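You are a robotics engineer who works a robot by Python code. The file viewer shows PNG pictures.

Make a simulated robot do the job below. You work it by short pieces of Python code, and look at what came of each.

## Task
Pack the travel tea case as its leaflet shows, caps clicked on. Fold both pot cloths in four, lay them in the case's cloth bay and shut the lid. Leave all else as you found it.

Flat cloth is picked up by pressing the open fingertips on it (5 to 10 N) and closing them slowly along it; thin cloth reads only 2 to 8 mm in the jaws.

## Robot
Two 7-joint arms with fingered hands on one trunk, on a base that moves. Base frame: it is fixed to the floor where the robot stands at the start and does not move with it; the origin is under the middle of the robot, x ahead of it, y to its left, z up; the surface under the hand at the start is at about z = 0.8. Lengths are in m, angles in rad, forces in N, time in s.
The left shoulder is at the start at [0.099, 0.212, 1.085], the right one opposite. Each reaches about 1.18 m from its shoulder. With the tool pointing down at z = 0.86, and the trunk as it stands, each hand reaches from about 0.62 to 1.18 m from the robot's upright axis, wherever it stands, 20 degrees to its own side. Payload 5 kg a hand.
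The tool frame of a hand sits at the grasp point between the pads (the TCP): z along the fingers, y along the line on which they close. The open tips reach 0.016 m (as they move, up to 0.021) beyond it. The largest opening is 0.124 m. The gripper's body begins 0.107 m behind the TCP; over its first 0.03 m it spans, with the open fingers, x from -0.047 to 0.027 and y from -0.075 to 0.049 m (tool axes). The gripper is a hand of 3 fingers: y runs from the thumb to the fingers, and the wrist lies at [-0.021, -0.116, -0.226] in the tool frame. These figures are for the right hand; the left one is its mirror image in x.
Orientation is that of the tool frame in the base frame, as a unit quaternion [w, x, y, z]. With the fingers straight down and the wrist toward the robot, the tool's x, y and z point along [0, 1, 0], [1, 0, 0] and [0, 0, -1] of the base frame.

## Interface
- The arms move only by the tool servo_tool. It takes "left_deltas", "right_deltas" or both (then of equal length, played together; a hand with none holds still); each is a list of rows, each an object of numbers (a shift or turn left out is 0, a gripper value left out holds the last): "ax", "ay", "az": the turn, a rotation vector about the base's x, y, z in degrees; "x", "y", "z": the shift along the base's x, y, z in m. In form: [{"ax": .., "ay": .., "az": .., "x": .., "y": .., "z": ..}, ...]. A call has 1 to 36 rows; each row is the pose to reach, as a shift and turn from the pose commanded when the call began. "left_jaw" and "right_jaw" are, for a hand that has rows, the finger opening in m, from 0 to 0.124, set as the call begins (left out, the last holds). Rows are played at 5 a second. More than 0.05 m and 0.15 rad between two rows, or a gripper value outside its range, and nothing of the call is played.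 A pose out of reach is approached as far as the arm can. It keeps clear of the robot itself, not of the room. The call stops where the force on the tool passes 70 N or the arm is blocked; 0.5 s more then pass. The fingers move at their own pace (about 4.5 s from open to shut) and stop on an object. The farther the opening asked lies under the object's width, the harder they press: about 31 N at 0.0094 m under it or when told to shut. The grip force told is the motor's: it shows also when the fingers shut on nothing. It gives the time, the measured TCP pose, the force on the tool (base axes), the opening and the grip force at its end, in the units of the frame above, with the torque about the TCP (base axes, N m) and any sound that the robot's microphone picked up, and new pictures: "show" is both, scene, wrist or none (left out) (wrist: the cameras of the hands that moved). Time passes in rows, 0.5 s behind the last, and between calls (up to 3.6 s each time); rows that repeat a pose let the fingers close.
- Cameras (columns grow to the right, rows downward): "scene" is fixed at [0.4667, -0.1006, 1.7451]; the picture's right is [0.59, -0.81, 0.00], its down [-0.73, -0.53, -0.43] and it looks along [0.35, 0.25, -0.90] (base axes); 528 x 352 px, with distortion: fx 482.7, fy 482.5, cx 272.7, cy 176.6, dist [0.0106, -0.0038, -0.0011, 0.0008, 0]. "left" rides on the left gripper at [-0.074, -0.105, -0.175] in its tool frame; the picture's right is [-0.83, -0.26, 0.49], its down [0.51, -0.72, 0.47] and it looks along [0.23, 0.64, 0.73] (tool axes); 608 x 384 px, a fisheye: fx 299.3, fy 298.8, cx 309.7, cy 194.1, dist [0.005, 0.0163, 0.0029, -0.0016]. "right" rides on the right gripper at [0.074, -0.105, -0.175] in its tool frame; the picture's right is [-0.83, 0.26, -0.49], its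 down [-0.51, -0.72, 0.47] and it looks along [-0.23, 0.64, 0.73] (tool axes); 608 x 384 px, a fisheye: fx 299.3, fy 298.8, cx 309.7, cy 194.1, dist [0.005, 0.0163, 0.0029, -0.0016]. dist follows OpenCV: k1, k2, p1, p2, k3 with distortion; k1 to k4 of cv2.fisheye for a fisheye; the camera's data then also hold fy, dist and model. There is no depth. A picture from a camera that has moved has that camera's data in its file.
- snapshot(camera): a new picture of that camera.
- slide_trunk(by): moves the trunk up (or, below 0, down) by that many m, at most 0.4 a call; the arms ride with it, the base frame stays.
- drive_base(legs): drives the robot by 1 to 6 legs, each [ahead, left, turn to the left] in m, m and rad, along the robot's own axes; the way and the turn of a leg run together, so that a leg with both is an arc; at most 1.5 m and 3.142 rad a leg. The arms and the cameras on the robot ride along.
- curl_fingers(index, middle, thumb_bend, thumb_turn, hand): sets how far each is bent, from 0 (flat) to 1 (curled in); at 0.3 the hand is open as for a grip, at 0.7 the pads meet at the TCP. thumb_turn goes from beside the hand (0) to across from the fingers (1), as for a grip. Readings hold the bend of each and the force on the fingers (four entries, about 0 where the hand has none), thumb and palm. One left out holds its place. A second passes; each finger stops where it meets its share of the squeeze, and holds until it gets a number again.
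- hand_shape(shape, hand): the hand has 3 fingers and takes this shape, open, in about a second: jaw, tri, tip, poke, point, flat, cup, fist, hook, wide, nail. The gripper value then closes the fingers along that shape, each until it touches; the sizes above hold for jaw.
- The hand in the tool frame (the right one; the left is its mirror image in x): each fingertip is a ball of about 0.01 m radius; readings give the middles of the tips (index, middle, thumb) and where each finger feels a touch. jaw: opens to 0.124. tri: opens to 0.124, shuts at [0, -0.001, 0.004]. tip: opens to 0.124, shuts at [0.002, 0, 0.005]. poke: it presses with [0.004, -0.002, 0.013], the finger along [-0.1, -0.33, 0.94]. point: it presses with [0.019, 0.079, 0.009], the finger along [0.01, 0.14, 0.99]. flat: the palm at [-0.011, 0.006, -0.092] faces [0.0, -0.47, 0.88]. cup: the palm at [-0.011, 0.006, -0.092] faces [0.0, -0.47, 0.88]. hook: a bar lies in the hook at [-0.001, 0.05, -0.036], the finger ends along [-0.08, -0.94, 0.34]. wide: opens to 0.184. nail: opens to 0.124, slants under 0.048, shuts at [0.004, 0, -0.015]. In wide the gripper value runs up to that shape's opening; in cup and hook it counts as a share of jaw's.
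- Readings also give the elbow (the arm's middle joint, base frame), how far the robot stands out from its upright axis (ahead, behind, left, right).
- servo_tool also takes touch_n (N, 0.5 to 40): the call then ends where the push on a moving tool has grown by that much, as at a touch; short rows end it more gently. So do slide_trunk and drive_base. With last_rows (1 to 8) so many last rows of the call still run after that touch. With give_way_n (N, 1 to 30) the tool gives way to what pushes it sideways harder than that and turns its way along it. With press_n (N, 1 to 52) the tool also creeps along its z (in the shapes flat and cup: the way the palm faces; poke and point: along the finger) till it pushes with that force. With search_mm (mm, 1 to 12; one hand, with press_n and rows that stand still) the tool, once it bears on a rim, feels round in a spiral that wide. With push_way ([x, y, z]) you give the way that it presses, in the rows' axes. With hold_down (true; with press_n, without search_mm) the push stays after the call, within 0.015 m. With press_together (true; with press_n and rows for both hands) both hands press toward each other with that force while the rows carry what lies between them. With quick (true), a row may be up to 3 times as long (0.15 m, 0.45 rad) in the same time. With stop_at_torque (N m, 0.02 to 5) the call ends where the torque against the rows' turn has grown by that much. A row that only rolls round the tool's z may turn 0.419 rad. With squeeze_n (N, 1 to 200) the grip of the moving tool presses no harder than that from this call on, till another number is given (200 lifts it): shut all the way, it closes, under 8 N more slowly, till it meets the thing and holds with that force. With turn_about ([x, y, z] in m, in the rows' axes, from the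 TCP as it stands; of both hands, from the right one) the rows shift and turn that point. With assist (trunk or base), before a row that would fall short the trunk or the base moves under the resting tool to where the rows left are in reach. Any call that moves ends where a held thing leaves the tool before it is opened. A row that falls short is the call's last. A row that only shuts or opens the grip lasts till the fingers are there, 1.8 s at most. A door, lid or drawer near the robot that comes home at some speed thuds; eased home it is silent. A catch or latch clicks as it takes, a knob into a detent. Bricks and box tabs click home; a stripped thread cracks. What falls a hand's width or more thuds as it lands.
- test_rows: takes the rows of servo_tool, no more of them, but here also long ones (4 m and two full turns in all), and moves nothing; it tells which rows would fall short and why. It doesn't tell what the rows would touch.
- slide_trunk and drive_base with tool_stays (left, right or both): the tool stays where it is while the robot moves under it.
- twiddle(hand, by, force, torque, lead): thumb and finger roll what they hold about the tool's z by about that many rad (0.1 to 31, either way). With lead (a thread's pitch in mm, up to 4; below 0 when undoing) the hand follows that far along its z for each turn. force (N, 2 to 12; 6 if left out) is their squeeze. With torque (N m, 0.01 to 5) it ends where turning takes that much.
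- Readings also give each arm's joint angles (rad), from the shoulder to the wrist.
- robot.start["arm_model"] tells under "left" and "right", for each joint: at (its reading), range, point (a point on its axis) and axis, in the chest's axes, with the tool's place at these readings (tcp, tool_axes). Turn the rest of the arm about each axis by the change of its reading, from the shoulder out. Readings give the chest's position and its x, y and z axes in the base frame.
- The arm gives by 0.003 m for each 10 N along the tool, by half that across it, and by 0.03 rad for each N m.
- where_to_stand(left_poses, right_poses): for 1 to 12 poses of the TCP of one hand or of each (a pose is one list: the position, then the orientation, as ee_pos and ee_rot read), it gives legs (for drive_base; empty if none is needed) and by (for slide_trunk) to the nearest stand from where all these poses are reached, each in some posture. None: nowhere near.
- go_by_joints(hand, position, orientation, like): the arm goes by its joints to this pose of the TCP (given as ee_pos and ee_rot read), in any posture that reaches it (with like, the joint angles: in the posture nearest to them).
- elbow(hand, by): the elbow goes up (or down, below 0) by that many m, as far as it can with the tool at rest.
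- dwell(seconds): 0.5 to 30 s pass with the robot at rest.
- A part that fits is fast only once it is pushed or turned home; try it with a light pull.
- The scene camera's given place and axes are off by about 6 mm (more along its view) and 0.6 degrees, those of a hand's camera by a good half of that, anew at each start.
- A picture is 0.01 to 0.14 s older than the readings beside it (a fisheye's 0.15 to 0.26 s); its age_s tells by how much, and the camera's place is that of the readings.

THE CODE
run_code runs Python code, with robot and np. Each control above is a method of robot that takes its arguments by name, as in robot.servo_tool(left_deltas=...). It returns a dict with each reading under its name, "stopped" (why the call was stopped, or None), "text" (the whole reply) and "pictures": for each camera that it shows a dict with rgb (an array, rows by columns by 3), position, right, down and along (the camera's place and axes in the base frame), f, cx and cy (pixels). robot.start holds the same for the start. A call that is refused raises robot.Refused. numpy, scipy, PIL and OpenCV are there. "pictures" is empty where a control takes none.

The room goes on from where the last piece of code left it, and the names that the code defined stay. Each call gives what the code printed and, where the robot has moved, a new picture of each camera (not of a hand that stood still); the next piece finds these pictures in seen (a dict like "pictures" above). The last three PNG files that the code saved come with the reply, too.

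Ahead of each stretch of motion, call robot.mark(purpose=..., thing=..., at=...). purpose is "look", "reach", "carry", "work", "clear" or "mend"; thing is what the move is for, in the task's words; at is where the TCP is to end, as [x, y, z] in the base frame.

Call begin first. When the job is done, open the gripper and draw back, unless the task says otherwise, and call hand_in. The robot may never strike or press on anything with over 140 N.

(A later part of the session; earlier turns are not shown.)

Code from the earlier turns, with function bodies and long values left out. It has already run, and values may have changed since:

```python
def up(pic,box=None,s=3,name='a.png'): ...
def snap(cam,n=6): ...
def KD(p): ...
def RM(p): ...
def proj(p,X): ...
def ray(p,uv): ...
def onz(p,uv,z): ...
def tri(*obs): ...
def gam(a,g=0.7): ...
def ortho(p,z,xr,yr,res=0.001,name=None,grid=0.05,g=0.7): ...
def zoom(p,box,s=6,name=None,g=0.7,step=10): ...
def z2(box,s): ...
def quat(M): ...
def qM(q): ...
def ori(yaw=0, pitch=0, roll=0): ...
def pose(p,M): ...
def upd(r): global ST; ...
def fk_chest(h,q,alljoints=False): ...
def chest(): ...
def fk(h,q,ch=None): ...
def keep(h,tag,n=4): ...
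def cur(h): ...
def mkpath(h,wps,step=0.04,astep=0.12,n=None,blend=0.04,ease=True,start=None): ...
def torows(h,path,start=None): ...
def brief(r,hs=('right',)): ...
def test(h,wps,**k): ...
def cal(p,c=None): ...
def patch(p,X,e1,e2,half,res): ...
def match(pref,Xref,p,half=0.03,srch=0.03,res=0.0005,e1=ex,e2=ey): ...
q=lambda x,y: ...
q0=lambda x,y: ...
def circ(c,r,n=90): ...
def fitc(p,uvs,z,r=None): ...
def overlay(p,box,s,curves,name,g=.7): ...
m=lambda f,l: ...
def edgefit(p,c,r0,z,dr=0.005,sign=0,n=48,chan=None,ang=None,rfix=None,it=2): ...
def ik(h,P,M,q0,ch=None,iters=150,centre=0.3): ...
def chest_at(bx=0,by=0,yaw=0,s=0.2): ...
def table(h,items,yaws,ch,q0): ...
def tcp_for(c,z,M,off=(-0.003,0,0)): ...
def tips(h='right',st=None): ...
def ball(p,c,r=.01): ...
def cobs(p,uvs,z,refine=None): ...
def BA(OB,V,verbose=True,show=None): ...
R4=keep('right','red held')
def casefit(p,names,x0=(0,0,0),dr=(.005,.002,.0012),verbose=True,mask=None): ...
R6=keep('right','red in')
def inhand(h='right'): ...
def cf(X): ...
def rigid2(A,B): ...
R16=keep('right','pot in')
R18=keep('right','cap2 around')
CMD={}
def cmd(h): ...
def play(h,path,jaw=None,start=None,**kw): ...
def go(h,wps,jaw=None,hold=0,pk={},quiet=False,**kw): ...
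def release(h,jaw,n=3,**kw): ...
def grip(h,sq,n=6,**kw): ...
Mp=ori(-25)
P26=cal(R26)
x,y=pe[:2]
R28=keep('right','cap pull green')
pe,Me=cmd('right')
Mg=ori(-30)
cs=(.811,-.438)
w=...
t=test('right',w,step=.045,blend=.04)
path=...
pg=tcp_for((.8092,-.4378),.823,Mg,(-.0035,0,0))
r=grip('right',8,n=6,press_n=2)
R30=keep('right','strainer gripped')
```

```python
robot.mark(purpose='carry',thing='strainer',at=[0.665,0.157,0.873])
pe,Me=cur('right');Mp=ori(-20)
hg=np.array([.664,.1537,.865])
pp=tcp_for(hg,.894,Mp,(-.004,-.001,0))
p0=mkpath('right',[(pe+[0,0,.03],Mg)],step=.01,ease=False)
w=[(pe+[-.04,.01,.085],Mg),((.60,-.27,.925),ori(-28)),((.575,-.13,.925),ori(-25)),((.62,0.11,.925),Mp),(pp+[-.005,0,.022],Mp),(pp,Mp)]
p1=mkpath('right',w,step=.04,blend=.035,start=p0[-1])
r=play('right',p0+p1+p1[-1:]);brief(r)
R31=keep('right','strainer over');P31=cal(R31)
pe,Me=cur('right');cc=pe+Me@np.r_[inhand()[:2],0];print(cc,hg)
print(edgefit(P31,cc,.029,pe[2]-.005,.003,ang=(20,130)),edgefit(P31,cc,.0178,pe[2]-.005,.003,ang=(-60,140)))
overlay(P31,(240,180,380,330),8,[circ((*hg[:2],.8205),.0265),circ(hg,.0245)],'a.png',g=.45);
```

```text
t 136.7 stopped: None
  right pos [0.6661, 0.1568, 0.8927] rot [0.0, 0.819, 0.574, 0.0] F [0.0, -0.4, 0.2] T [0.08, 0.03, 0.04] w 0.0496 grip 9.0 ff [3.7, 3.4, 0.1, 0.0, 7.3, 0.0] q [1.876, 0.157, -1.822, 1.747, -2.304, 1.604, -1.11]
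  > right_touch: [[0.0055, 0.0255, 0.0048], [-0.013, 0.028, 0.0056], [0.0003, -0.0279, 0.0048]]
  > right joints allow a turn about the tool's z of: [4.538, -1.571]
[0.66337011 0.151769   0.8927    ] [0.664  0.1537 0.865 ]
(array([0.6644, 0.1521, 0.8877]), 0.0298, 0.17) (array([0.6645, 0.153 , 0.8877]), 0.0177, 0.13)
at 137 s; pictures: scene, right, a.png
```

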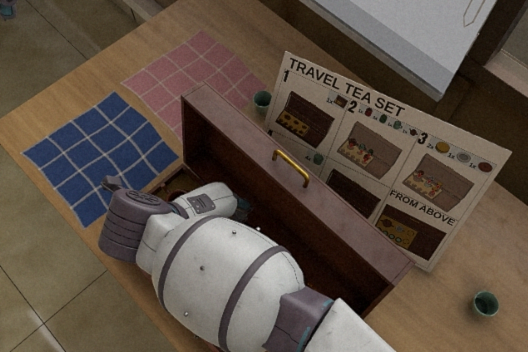

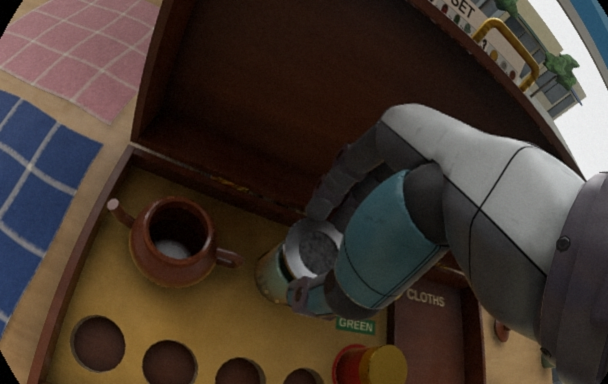

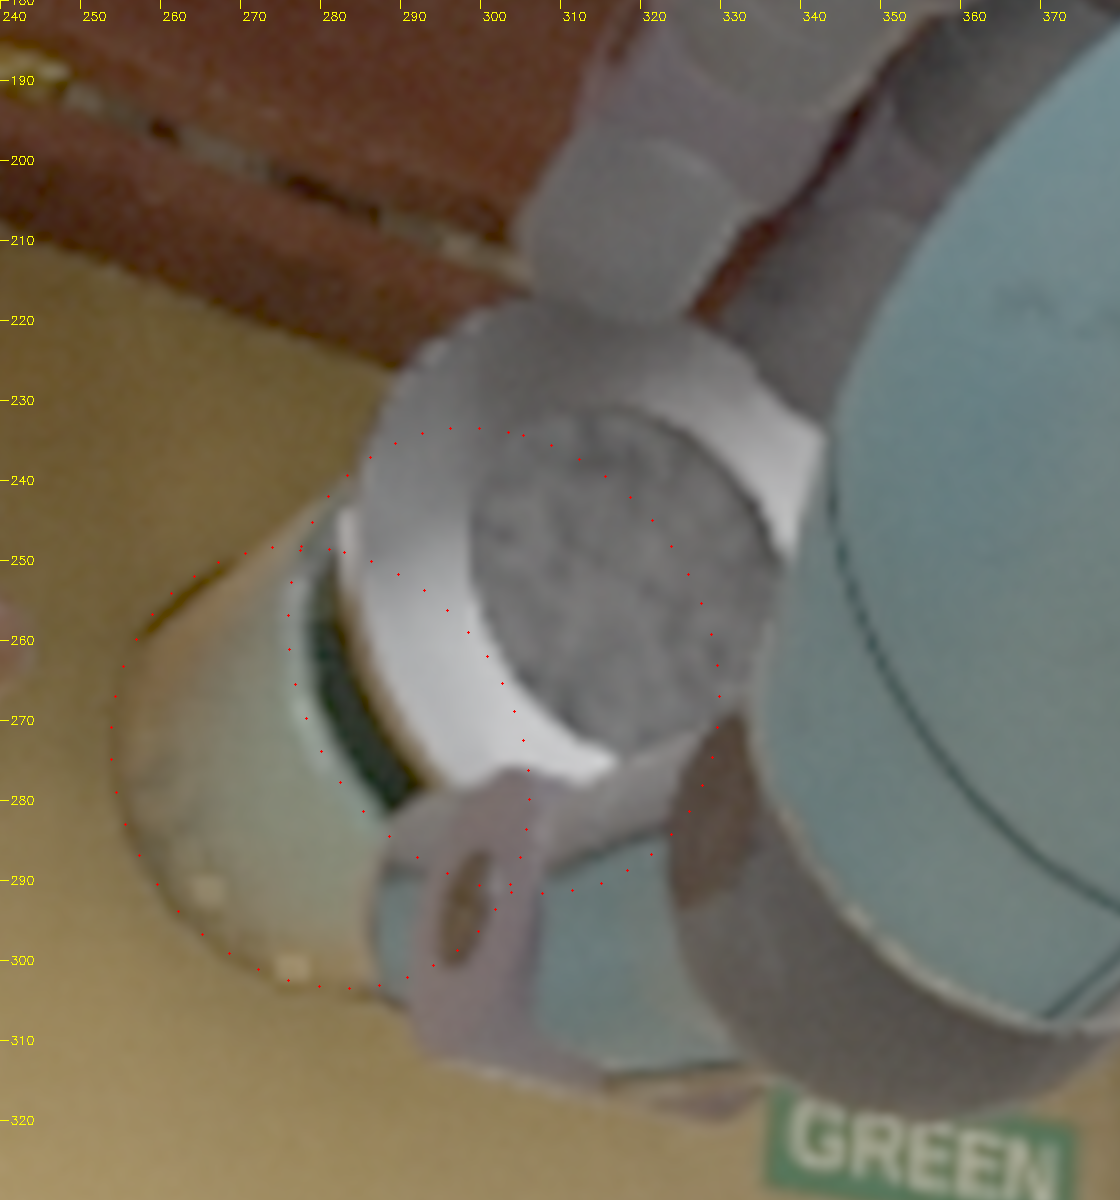

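```python
CMD['right']=None
pe,Me=cur('right');p1=pe+[-.0012,.0013,-.004]
r=go('right',[(p1,Mp),((p1[0],p1[1],.866),Mp)],pk=dict(step=.003,blend=0,ease=False),touch_n=2)
R32=keep('right','strainer on');zoom(R32,(240,180,380,330),7,'a.png',g=.45);
```

```text
t 139.1 stopped: stopped in row 10 (right hand): the force on the tool changed by as much as was asked; the commanded pose now lies on the row's line, as far along as the tool got
  right pos [0.6652, 0.1577, 0.8735] rot [0.0, 0.819, 0.574, 0.0] F [0.2, -0.1, 1.3] T [0.04, 0.06, 0.01] w 0.0496 grip 8.2 ff [3.9, 3.8, 0.1, 0.1, 7.8, 0.0] q [1.855, 0.15, -1.841, 1.731, -2.325, 1.588, -1.1]
  > right_touch: [[0.005, 0.0259, 0.0055], [-0.0134, 0.0265, 0.0051], [-0.0003, -0.0281, 0.0045]]
  > right joints allow a turn about the tool's z of: [4.538, -1.571]
  > stopped in row 10 (right hand): the force on the tool changed by as much as was asked; the commanded pose now lies on the row's line, as far along as the tool got
at 139 s; pictures: scene, right, a.png
```

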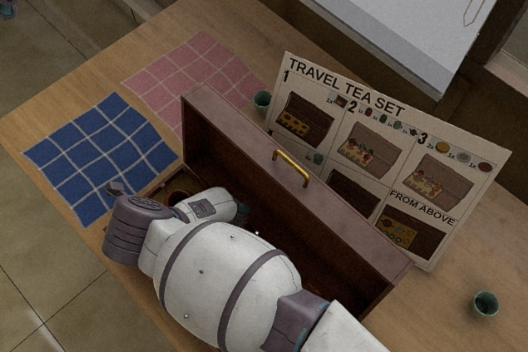

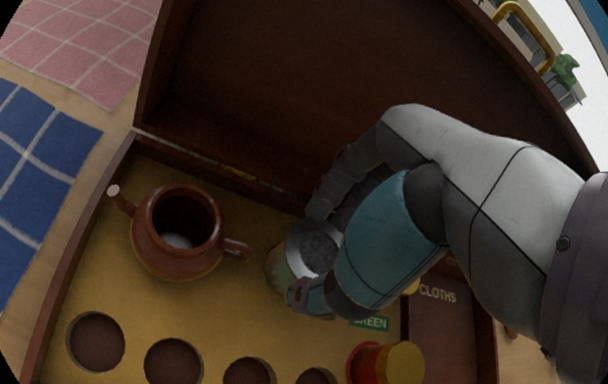

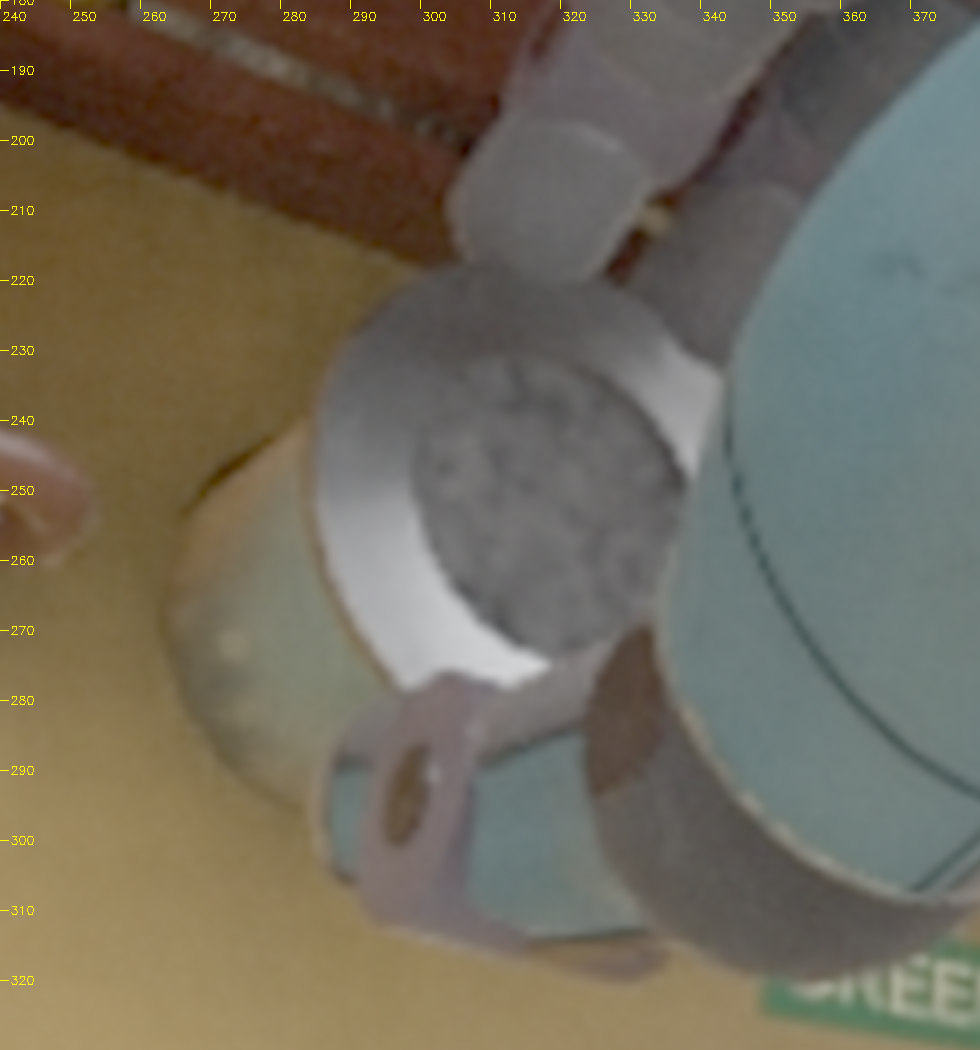

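```python
robot.mark(purpose='clear',thing='strainer',at=[0.65,0.15,0.915])
r=release('right',.066,2)
pe,Me=cmd('right');Mg=ori(-35);cl=(.5944,-.2786)
pg=tcp_for(cl,.862,Mg,(-.0035,0,0))
w=[(pe+[0,0,.04],Mp),((.60,.03,.92),ori(-25)),((.575,-.17,.91),ori(-32)),(pg+[0,0,.02],Mg),(pg,Mg)]
t=test('right',w,step=.045,blend=.04)
if 'every row' in t['text']:
    path=mkpath('right',w,step=.045,blend=.035,start=cmd('right'))
    r=play('right',path[:3])
    robot.mark(purpose='reach',thing='teapot lid',at=[.596,-.276,.825])
    r=play('right',path[3:]+path[-1:],jaw=.032);brief(r)
    R33=keep('right','lid above');P33=cal(R33);S9=keep('scene','strainer on',8)
    print(edgefit(P33,cl,.027,.805,.004,ang=(-60,150)))
    overlay(P33,(220,170,380,340),6,[circ((*cl,.805),.027),circ((*cl,.824),.0077)],'a.png',g=.55);zoom(R4,(55,160,145,250),10,'b.png',g=.5);zoom(S9,(90,150,310,352),5,'c.png')
```

```text
14 every row is in reach
right fingertips at the last pose, as now bent (base frame): [[0.636, -0.292, 0.857], [0.621, -0.313, 0.857], [0.56, -0.25, 0.858]]
t 145.5 stopped: None
  right pos [0.5963, -0.2751, 0.8617] rot [-0.001, 0.888, 0.459, -0.002] F [0.5, 0.0, 0.3] T [0.02, 0.09, -0.01] w 0.0326 grip 0.0 ff [0.0, 0.1, 0.1, 0.0, 0.0, 0.1] q [1.901, 1.035, -1.988, 2.224, -2.519, 1.464, -1.126]
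  > right joints allow a turn about the tool's z of: [4.712, -1.396]
(array([ 0.5943, -0.2775,  0.805 ]), 0.0277, 0.38)
at 146 s; pictures: scene, right, a.png, b.png, c.png
```

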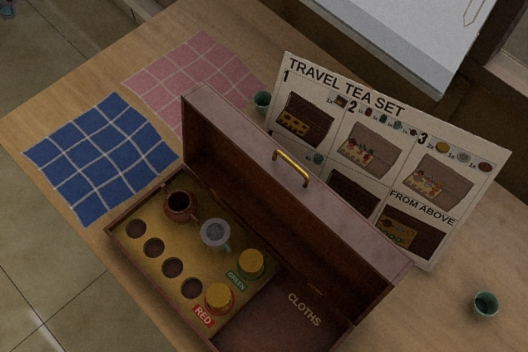

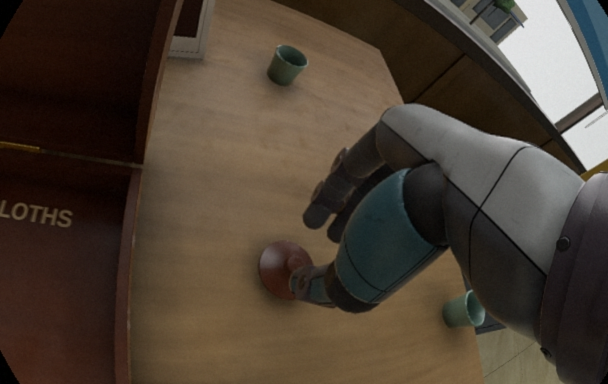

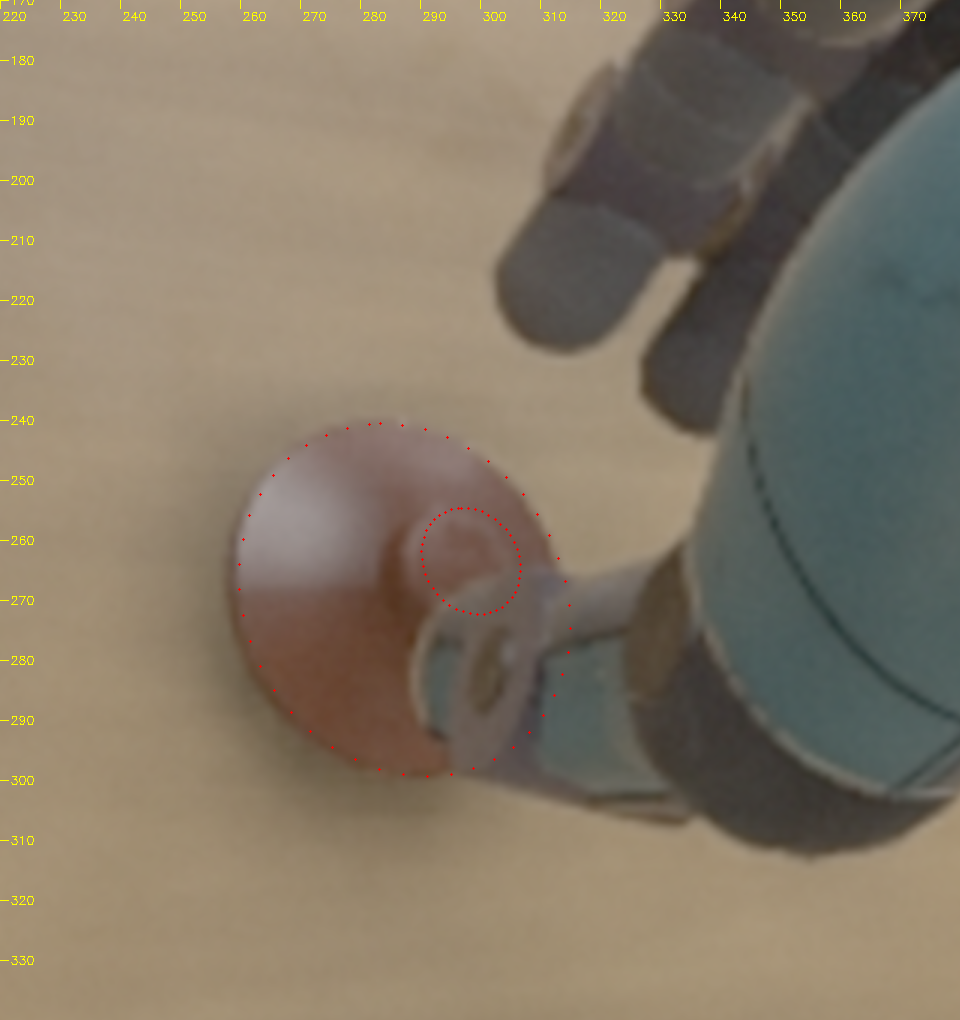

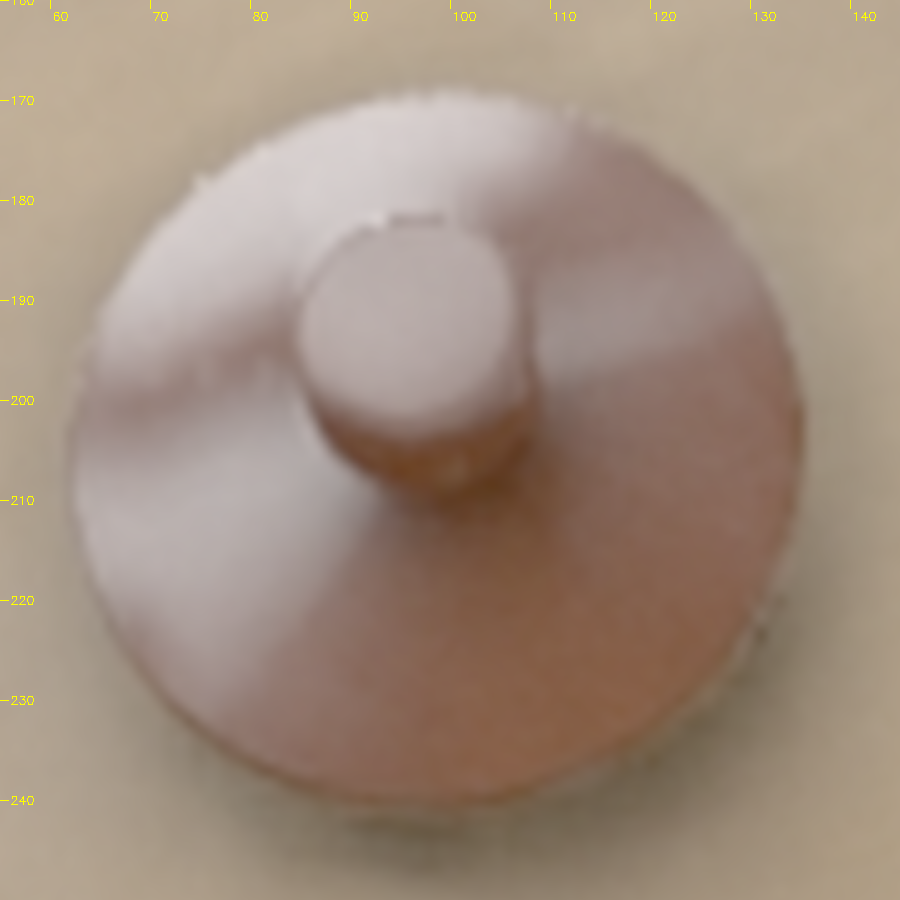

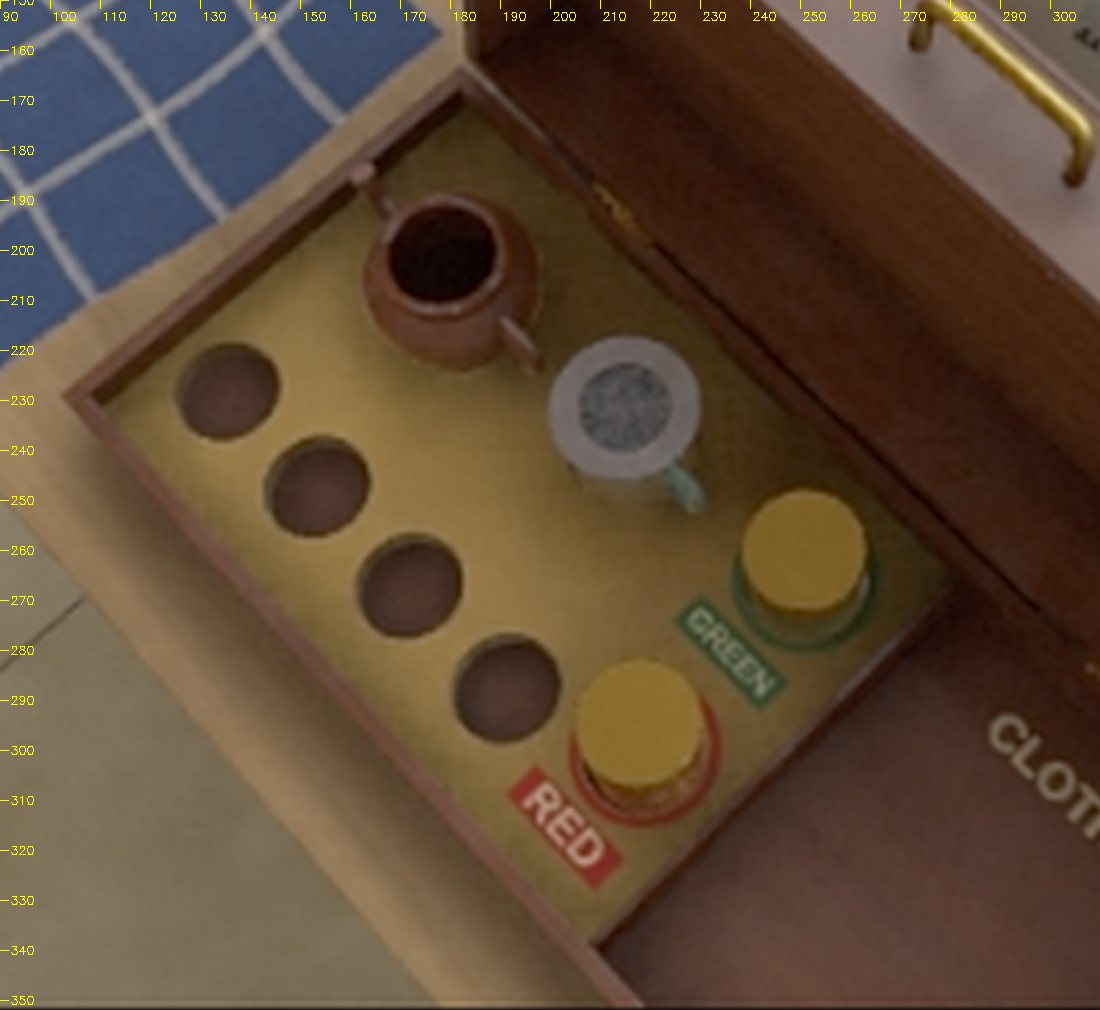

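```python
pg=tcp_for((.5942,-.2778),.833,Mg,(-.0035,0,0))
r=play('right',[(pg+[0,0,d],Mg) for d in(.019,.008,.001)],jaw=.026)
r=go('right',[(pg-[0,0,.0085],Mg)],pk=dict(step=.002,ease=False),touch_n=1.5)
r=grip('right',7,n=7);print(r['right_ee_pos'],inhand(),r['right_fingertips'])
R34=keep('right','lid gripped');zoom(R34,(260,180,370,330),6,'a.png',g=.5);
```

```text
t 148.2 stopped: stopped in row 5 (right hand): the force on the tool changed by as much as was asked; the commanded pose now lies on the row's line, as far along as the tool got
  right pos [0.5965, -0.275, 0.8276] rot [-0.001, 0.888, 0.459, -0.002] F [-0.2, -0.3, 1.5] T [0.04, -0.01, 0.02] w 0.0272 grip 0.1 ff [0.1, 1.3, 0.0, 0.0, 0.0, 0.0] q [1.859, 1.009, -2.019, 2.183, -2.569, 1.431, -1.089]
  > right_touch: [-, [-0.0099, 0.019, 0.0162], -]
  > right joints allow a turn about the tool's z of: [4.712, -1.396]
  > stopped in row 5 (right hand): the force on the tool changed by as much as was asked; the commanded pose now lies on the row's line, as far along as the tool got
grip w 0.007 force 6.9 [5.8, 1.4, 0.0, 0.1, 5.5, 0.0] [[0.0036, 0.0057, 0.0099], [-0.0108, 0.0022, 0.0064], [-0.0024, -0.0111, 0.0044]] [-0.5, -0.3, 3.2] None
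[0.5963, -0.2741, 0.8289] [-0.00305405 -0.00363794  0.01627069] [[0.0089, 0.0074, 0.0038], [-0.0157, 0.0066, 0.0034], [0.0001, -0.0196, 0.0041]]
at 151 s; pictures: scene, right, a.png
```

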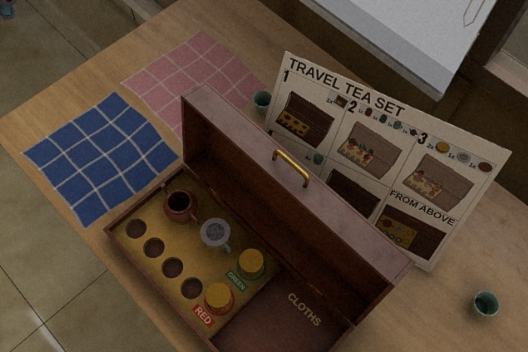

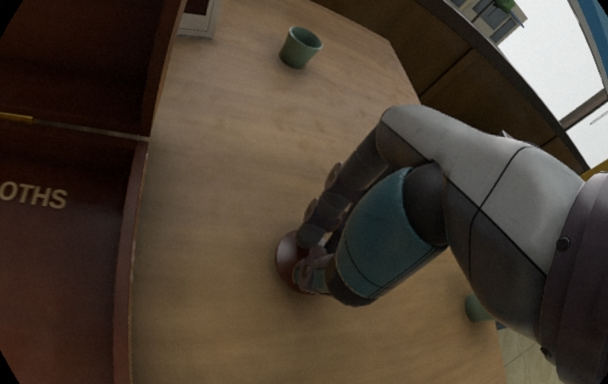

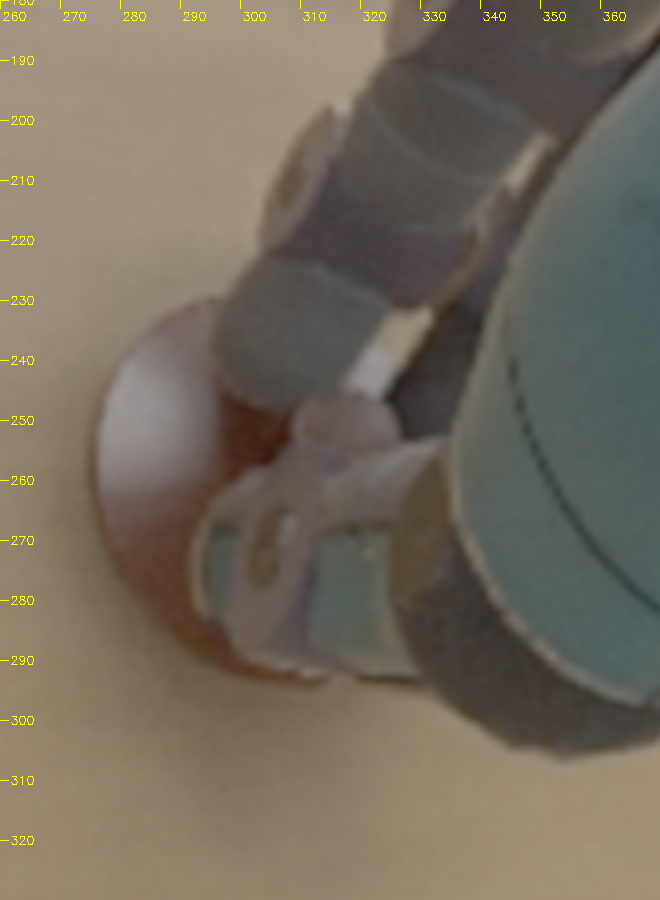

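```python
robot.mark(purpose='carry',thing='teapot lid',at=[0.675,0.258,0.885])
pe,Me=cur('right');CMD['right']=(pe-[0,0,.001],Mg)
r=play('right',[(pe+[0,0,d],Mg) for d in(.003,.01,.02,.03)]);brief(r);print(inhand(),r['right_fingertips'])
R35=keep('right','lid lifted');zoom(R35,(260,180,370,330),6,'a.png',g=.5);
```

```text
t 152.2 stopped: None
  right pos [0.5965, -0.2749, 0.8586] rot [-0.001, 0.888, 0.459, -0.002] F [-0.5, -0.2, -0.2] T [0.05, -0.07, 0.02] w 0.0058 grip 4.7 ff [3.3, 1.3, 0.0, 0.1, 3.4, 0.1] q [1.895, 1.031, -1.991, 2.22, -2.522, 1.461, -1.122]
  > right_touch: [[0.0036, 0.0021, 0.0046], [-0.0103, 0.0021, 0.0049], [-0.0022, -0.0127, 0.0037]]
  > right joints allow a turn about the tool's z of: [4.712, -1.396]
[-0.00345475 -0.00346246  0.01663168] [[0.0081, 0.0085, 0.005], [-0.0156, 0.0079, 0.0032], [0.0013, -0.0194, 0.0037]]
at 152 s; pictures: scene, right, a.png
```

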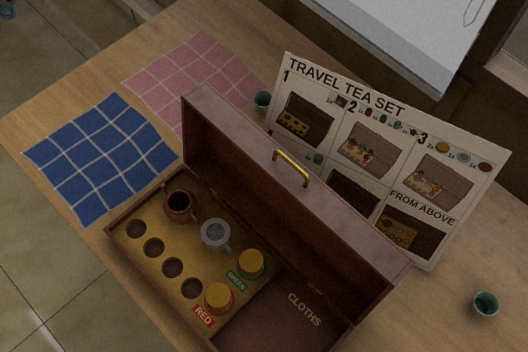

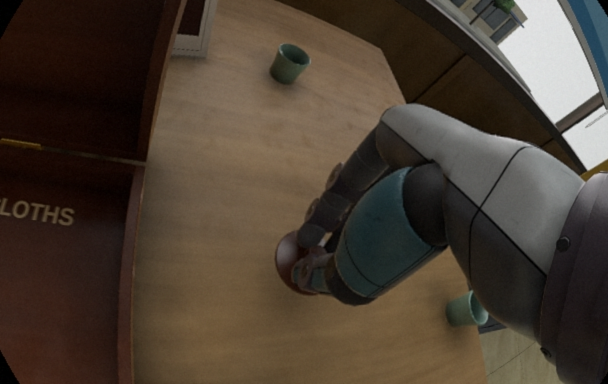

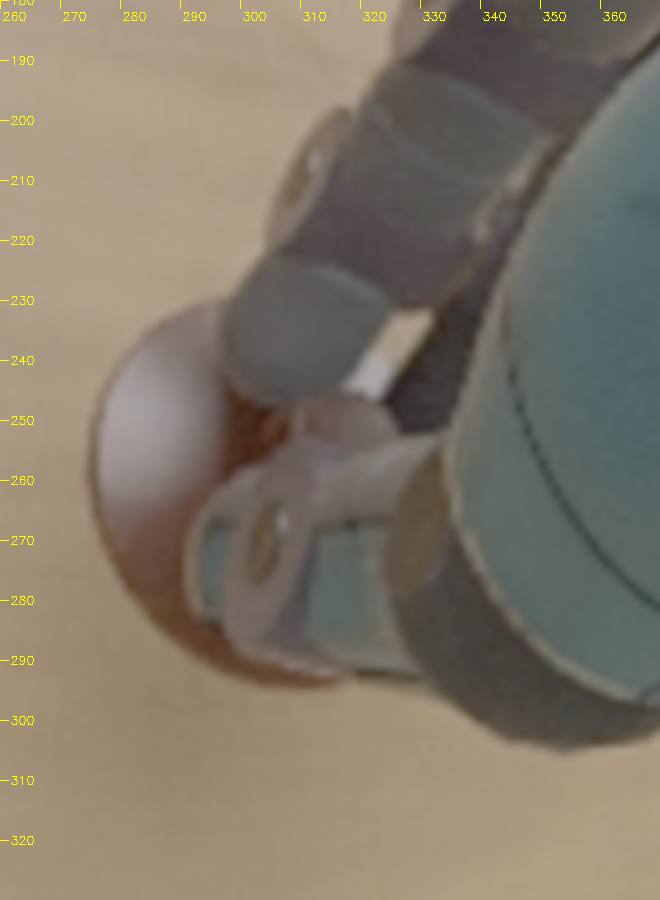

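```python
for p in(P31,cal(R32),P26): print(edgefit(p,(.6735,.256),.0214,.865,.003,sign=1))
Mp=ori(-10);hg=np.array([.6735,.256,.865])
pp=tcp_for(hg,.906,Mp,(-.003,-.004,0))
pe,Me=cmd('right')
w=[(pe+[-.01,.02,.06],Mg),((.575,-.13,.93),ori(-28)),((.63,0.19,.935),ori(-12)),(pp+[-.005,-.005,.02],Mp),(pp,Mp)]
r=go('right',w,pk=dict(step=.035,blend=.035),hold=1)
R36=keep('right','lid over');P36=cal(R36)
pe,Me=cur('right');cc=pe+Me@np.r_[inhand()[:2],0];print(cc,hg)
print(edgefit(P36,cc,.0275,pe[2]-.024,.003,ang=(70,170)))
overlay(P36,(230,190,370,340),8,[circ(hg,.025),circ(hg,.0214)],'a.png',g=.45);
```

```text
(array([0.6717, 0.2539, 0.865 ]), 0.0216, 0.1)
(array([0.6719, 0.2534, 0.865 ]), 0.0216, 0.08)
(array([0.6715, 0.2532, 0.865 ]), 0.0216, 0.04)
t 156.8 stopped: None
  right pos [0.6778, 0.2582, 0.9057] rot [0.0, 0.769, 0.64, -0.002] F [-0.2, -0.1, -0.4] T [0.03, -0.05, 0.0] w 0.0067 grip 5.1 ff [3.1, 1.4, 0.1, 0.0, 4.0, 0.0] q [1.888, -0.012, -1.801, 1.566, -2.285, 1.513, -1.271]
  > right_touch: [[0.0025, 0.0025, 0.0051], [-0.0087, 0.0037, 0.0055], [-0.0024, -0.0115, 0.0046]]
  > right joints allow a turn about the tool's z of: [4.712, -1.396]
[0.67341145 0.25568947 0.90571991] [0.6735 0.256  0.865 ]
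(array([0.6747, 0.2558, 0.8817]), 0.0262, 0.15)
at 157 s; pictures: scene, right, a.png
```

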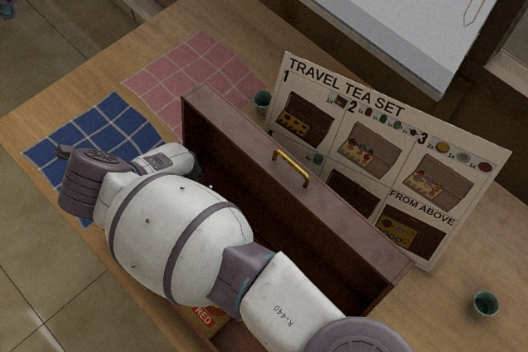

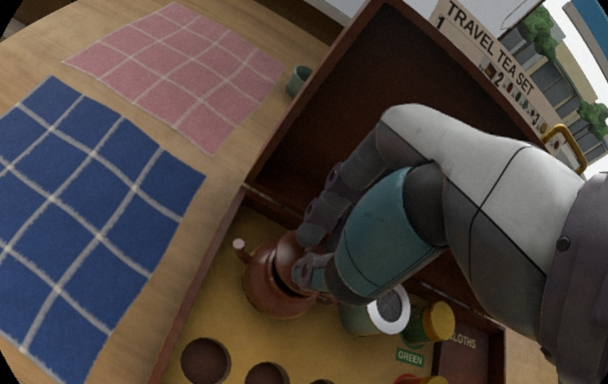

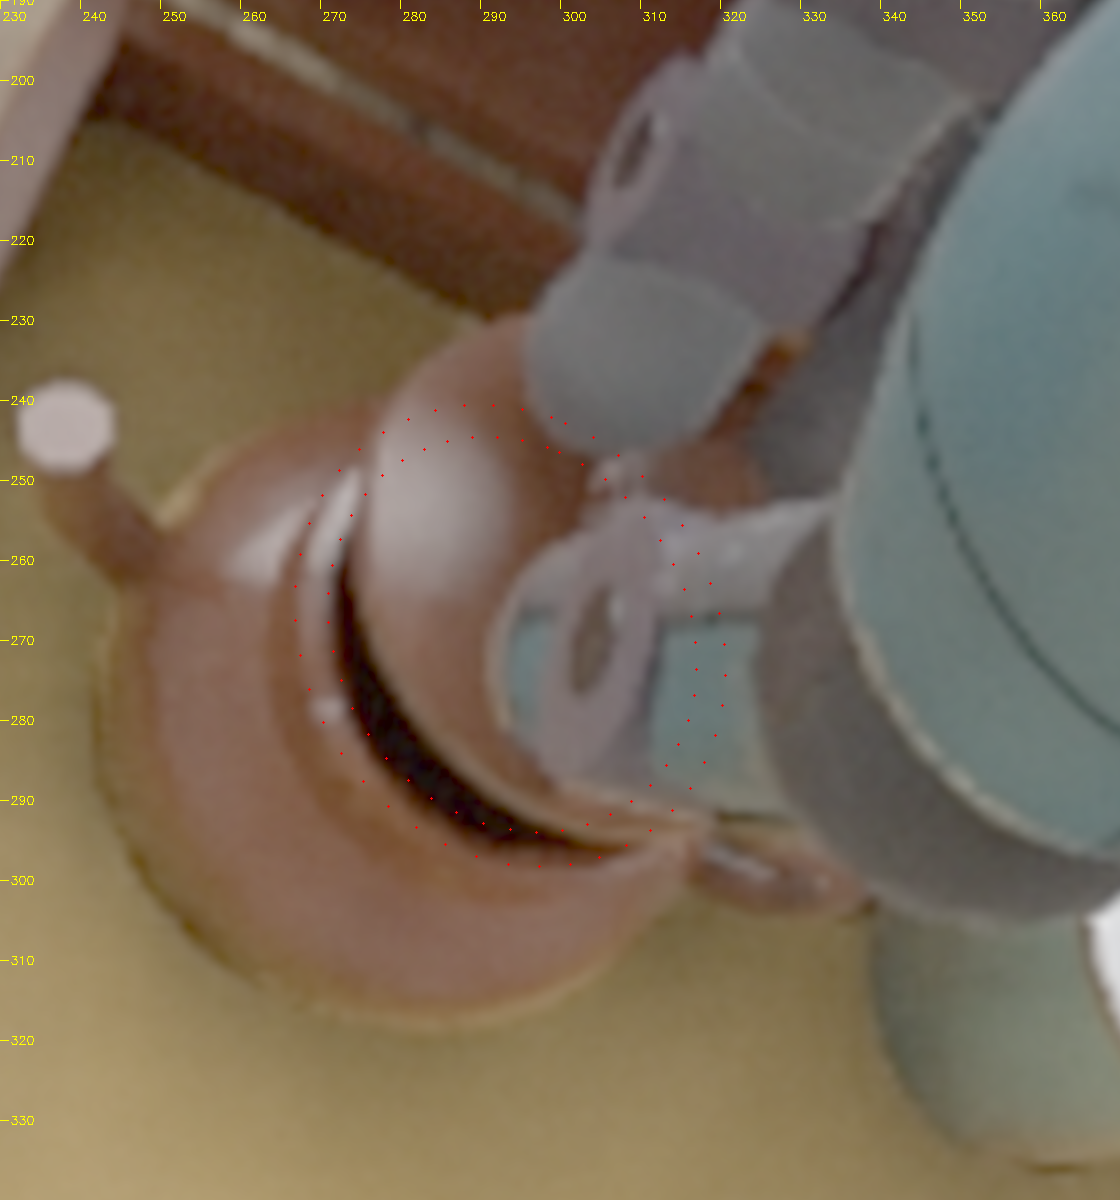

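```python
O_=z2((230,190),8)
print(fitc(P36,m(O_,[(352,545),(335,620),(345,700),(385,775),(450,830),(530,860),(600,862)]),.865,.0216))
print(fitc(P36,m(O_,[(525,312),(450,340),(385,410),(358,500),(358,600),(400,700),(470,775),(560,825),(640,838)]),pe[2]-.024,.0275))
CMD['right']=None
pe,Me=cur('right');p1=pe+[-.0024,-.0019,-.004]
r=go('right',[(p1,Mp),((p1[0],p1[1],.882),Mp)],pk=dict(step=.0025,blend=0,ease=False),touch_n=1.5)
R37=keep('right','lid on');zoom(R37,(230,190,370,340),7,'a.png',g=.45);
```

```text
(array([0.6708, 0.2544, 0.865 ]), 0.0216, np.float64(0.9))
(array([0.6759, 0.2549, 0.8817]), 0.0275, np.float64(0.3))
t 159.3 stopped: stopped in row 10 (right hand): the force on the tool changed by as much as was asked; the commanded pose now lies on the row's line, as far along as the tool got
  right pos [0.676, 0.2561, 0.8867] rot [0.001, 0.766, 0.643, 0.002] F [-0.2, -0.1, 0.3] T [0.03, -0.05, 0.0] w 0.0067 grip 5.2 ff [3.2, 1.7, 0.0, 0.0, 3.6, 0.1] q [1.869, -0.009, -1.824, 1.567, -2.314, 1.491, -1.255]
  > right_touch: [[0.0027, 0.002, 0.0049], [-0.01, 0.0031, 0.0092], [-0.0027, -0.0111, 0.0045]]
  > right joints allow a turn about the tool's z of: [4.712, -1.396]
  > stopped in row 10 (right hand): the force on the tool changed by as much as was asked; the commanded pose now lies on the row's line, as far along as the tool got
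at 159 s; pictures: scene, right, a.png
```

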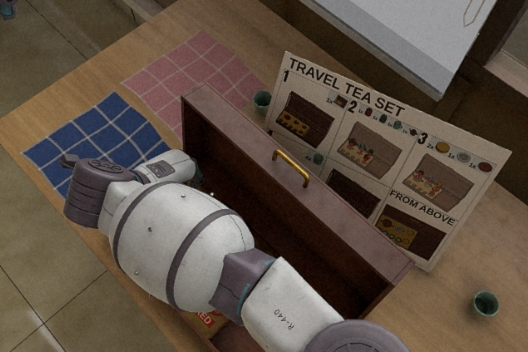

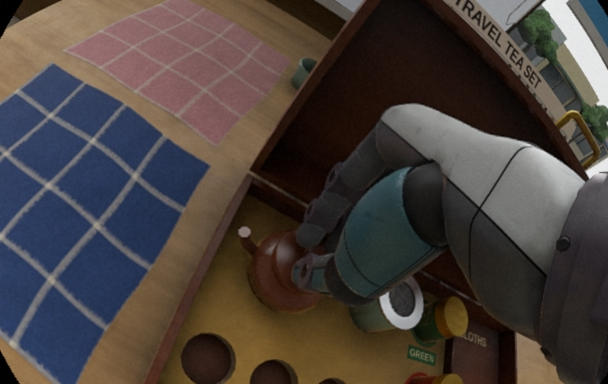

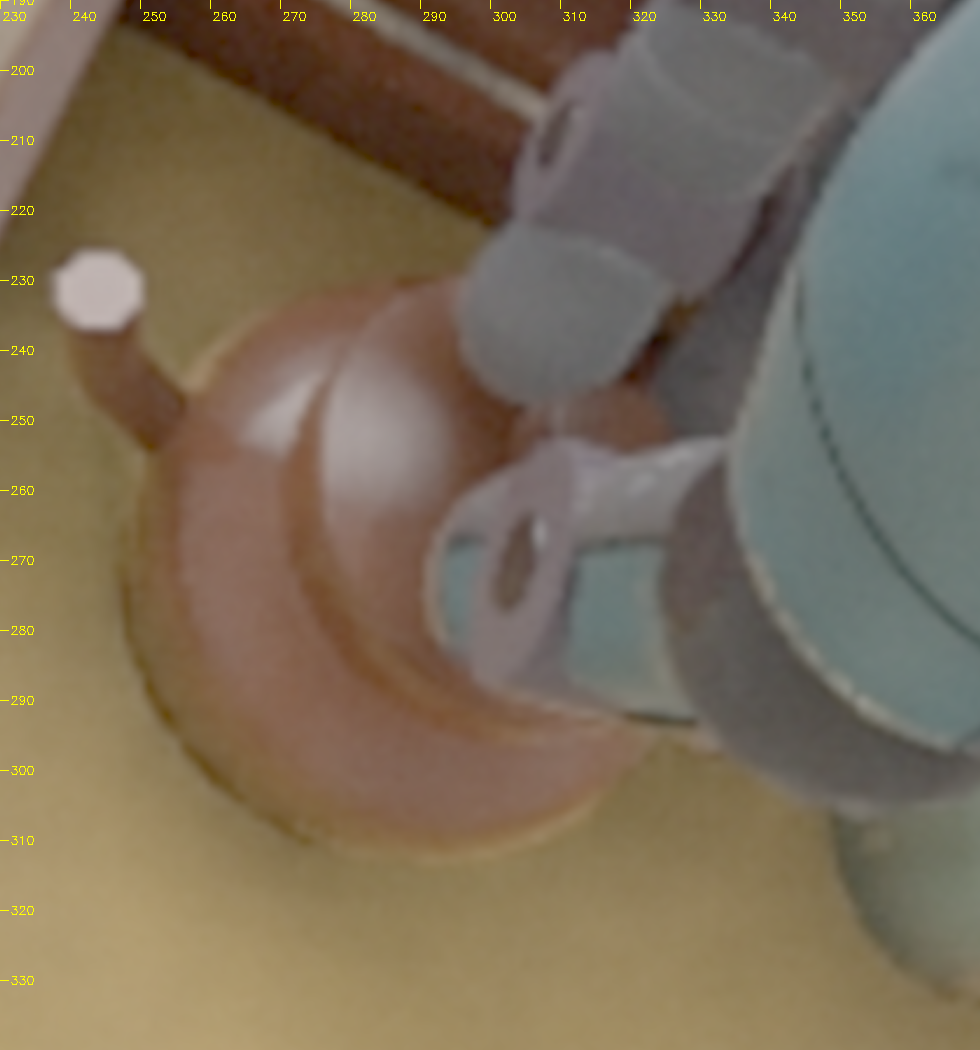

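```python
zoom(R6,(60,220,360,370),5,'a.png',g=.5,step=20)
zoom(R16,(70,180,260,384),6,'b.png',g=.5)
zoom(R30,(130,120,235,235),9,'c.png',g=.5)
```

```text
at 159 s; pictures: a.png, b.png, c.png
```

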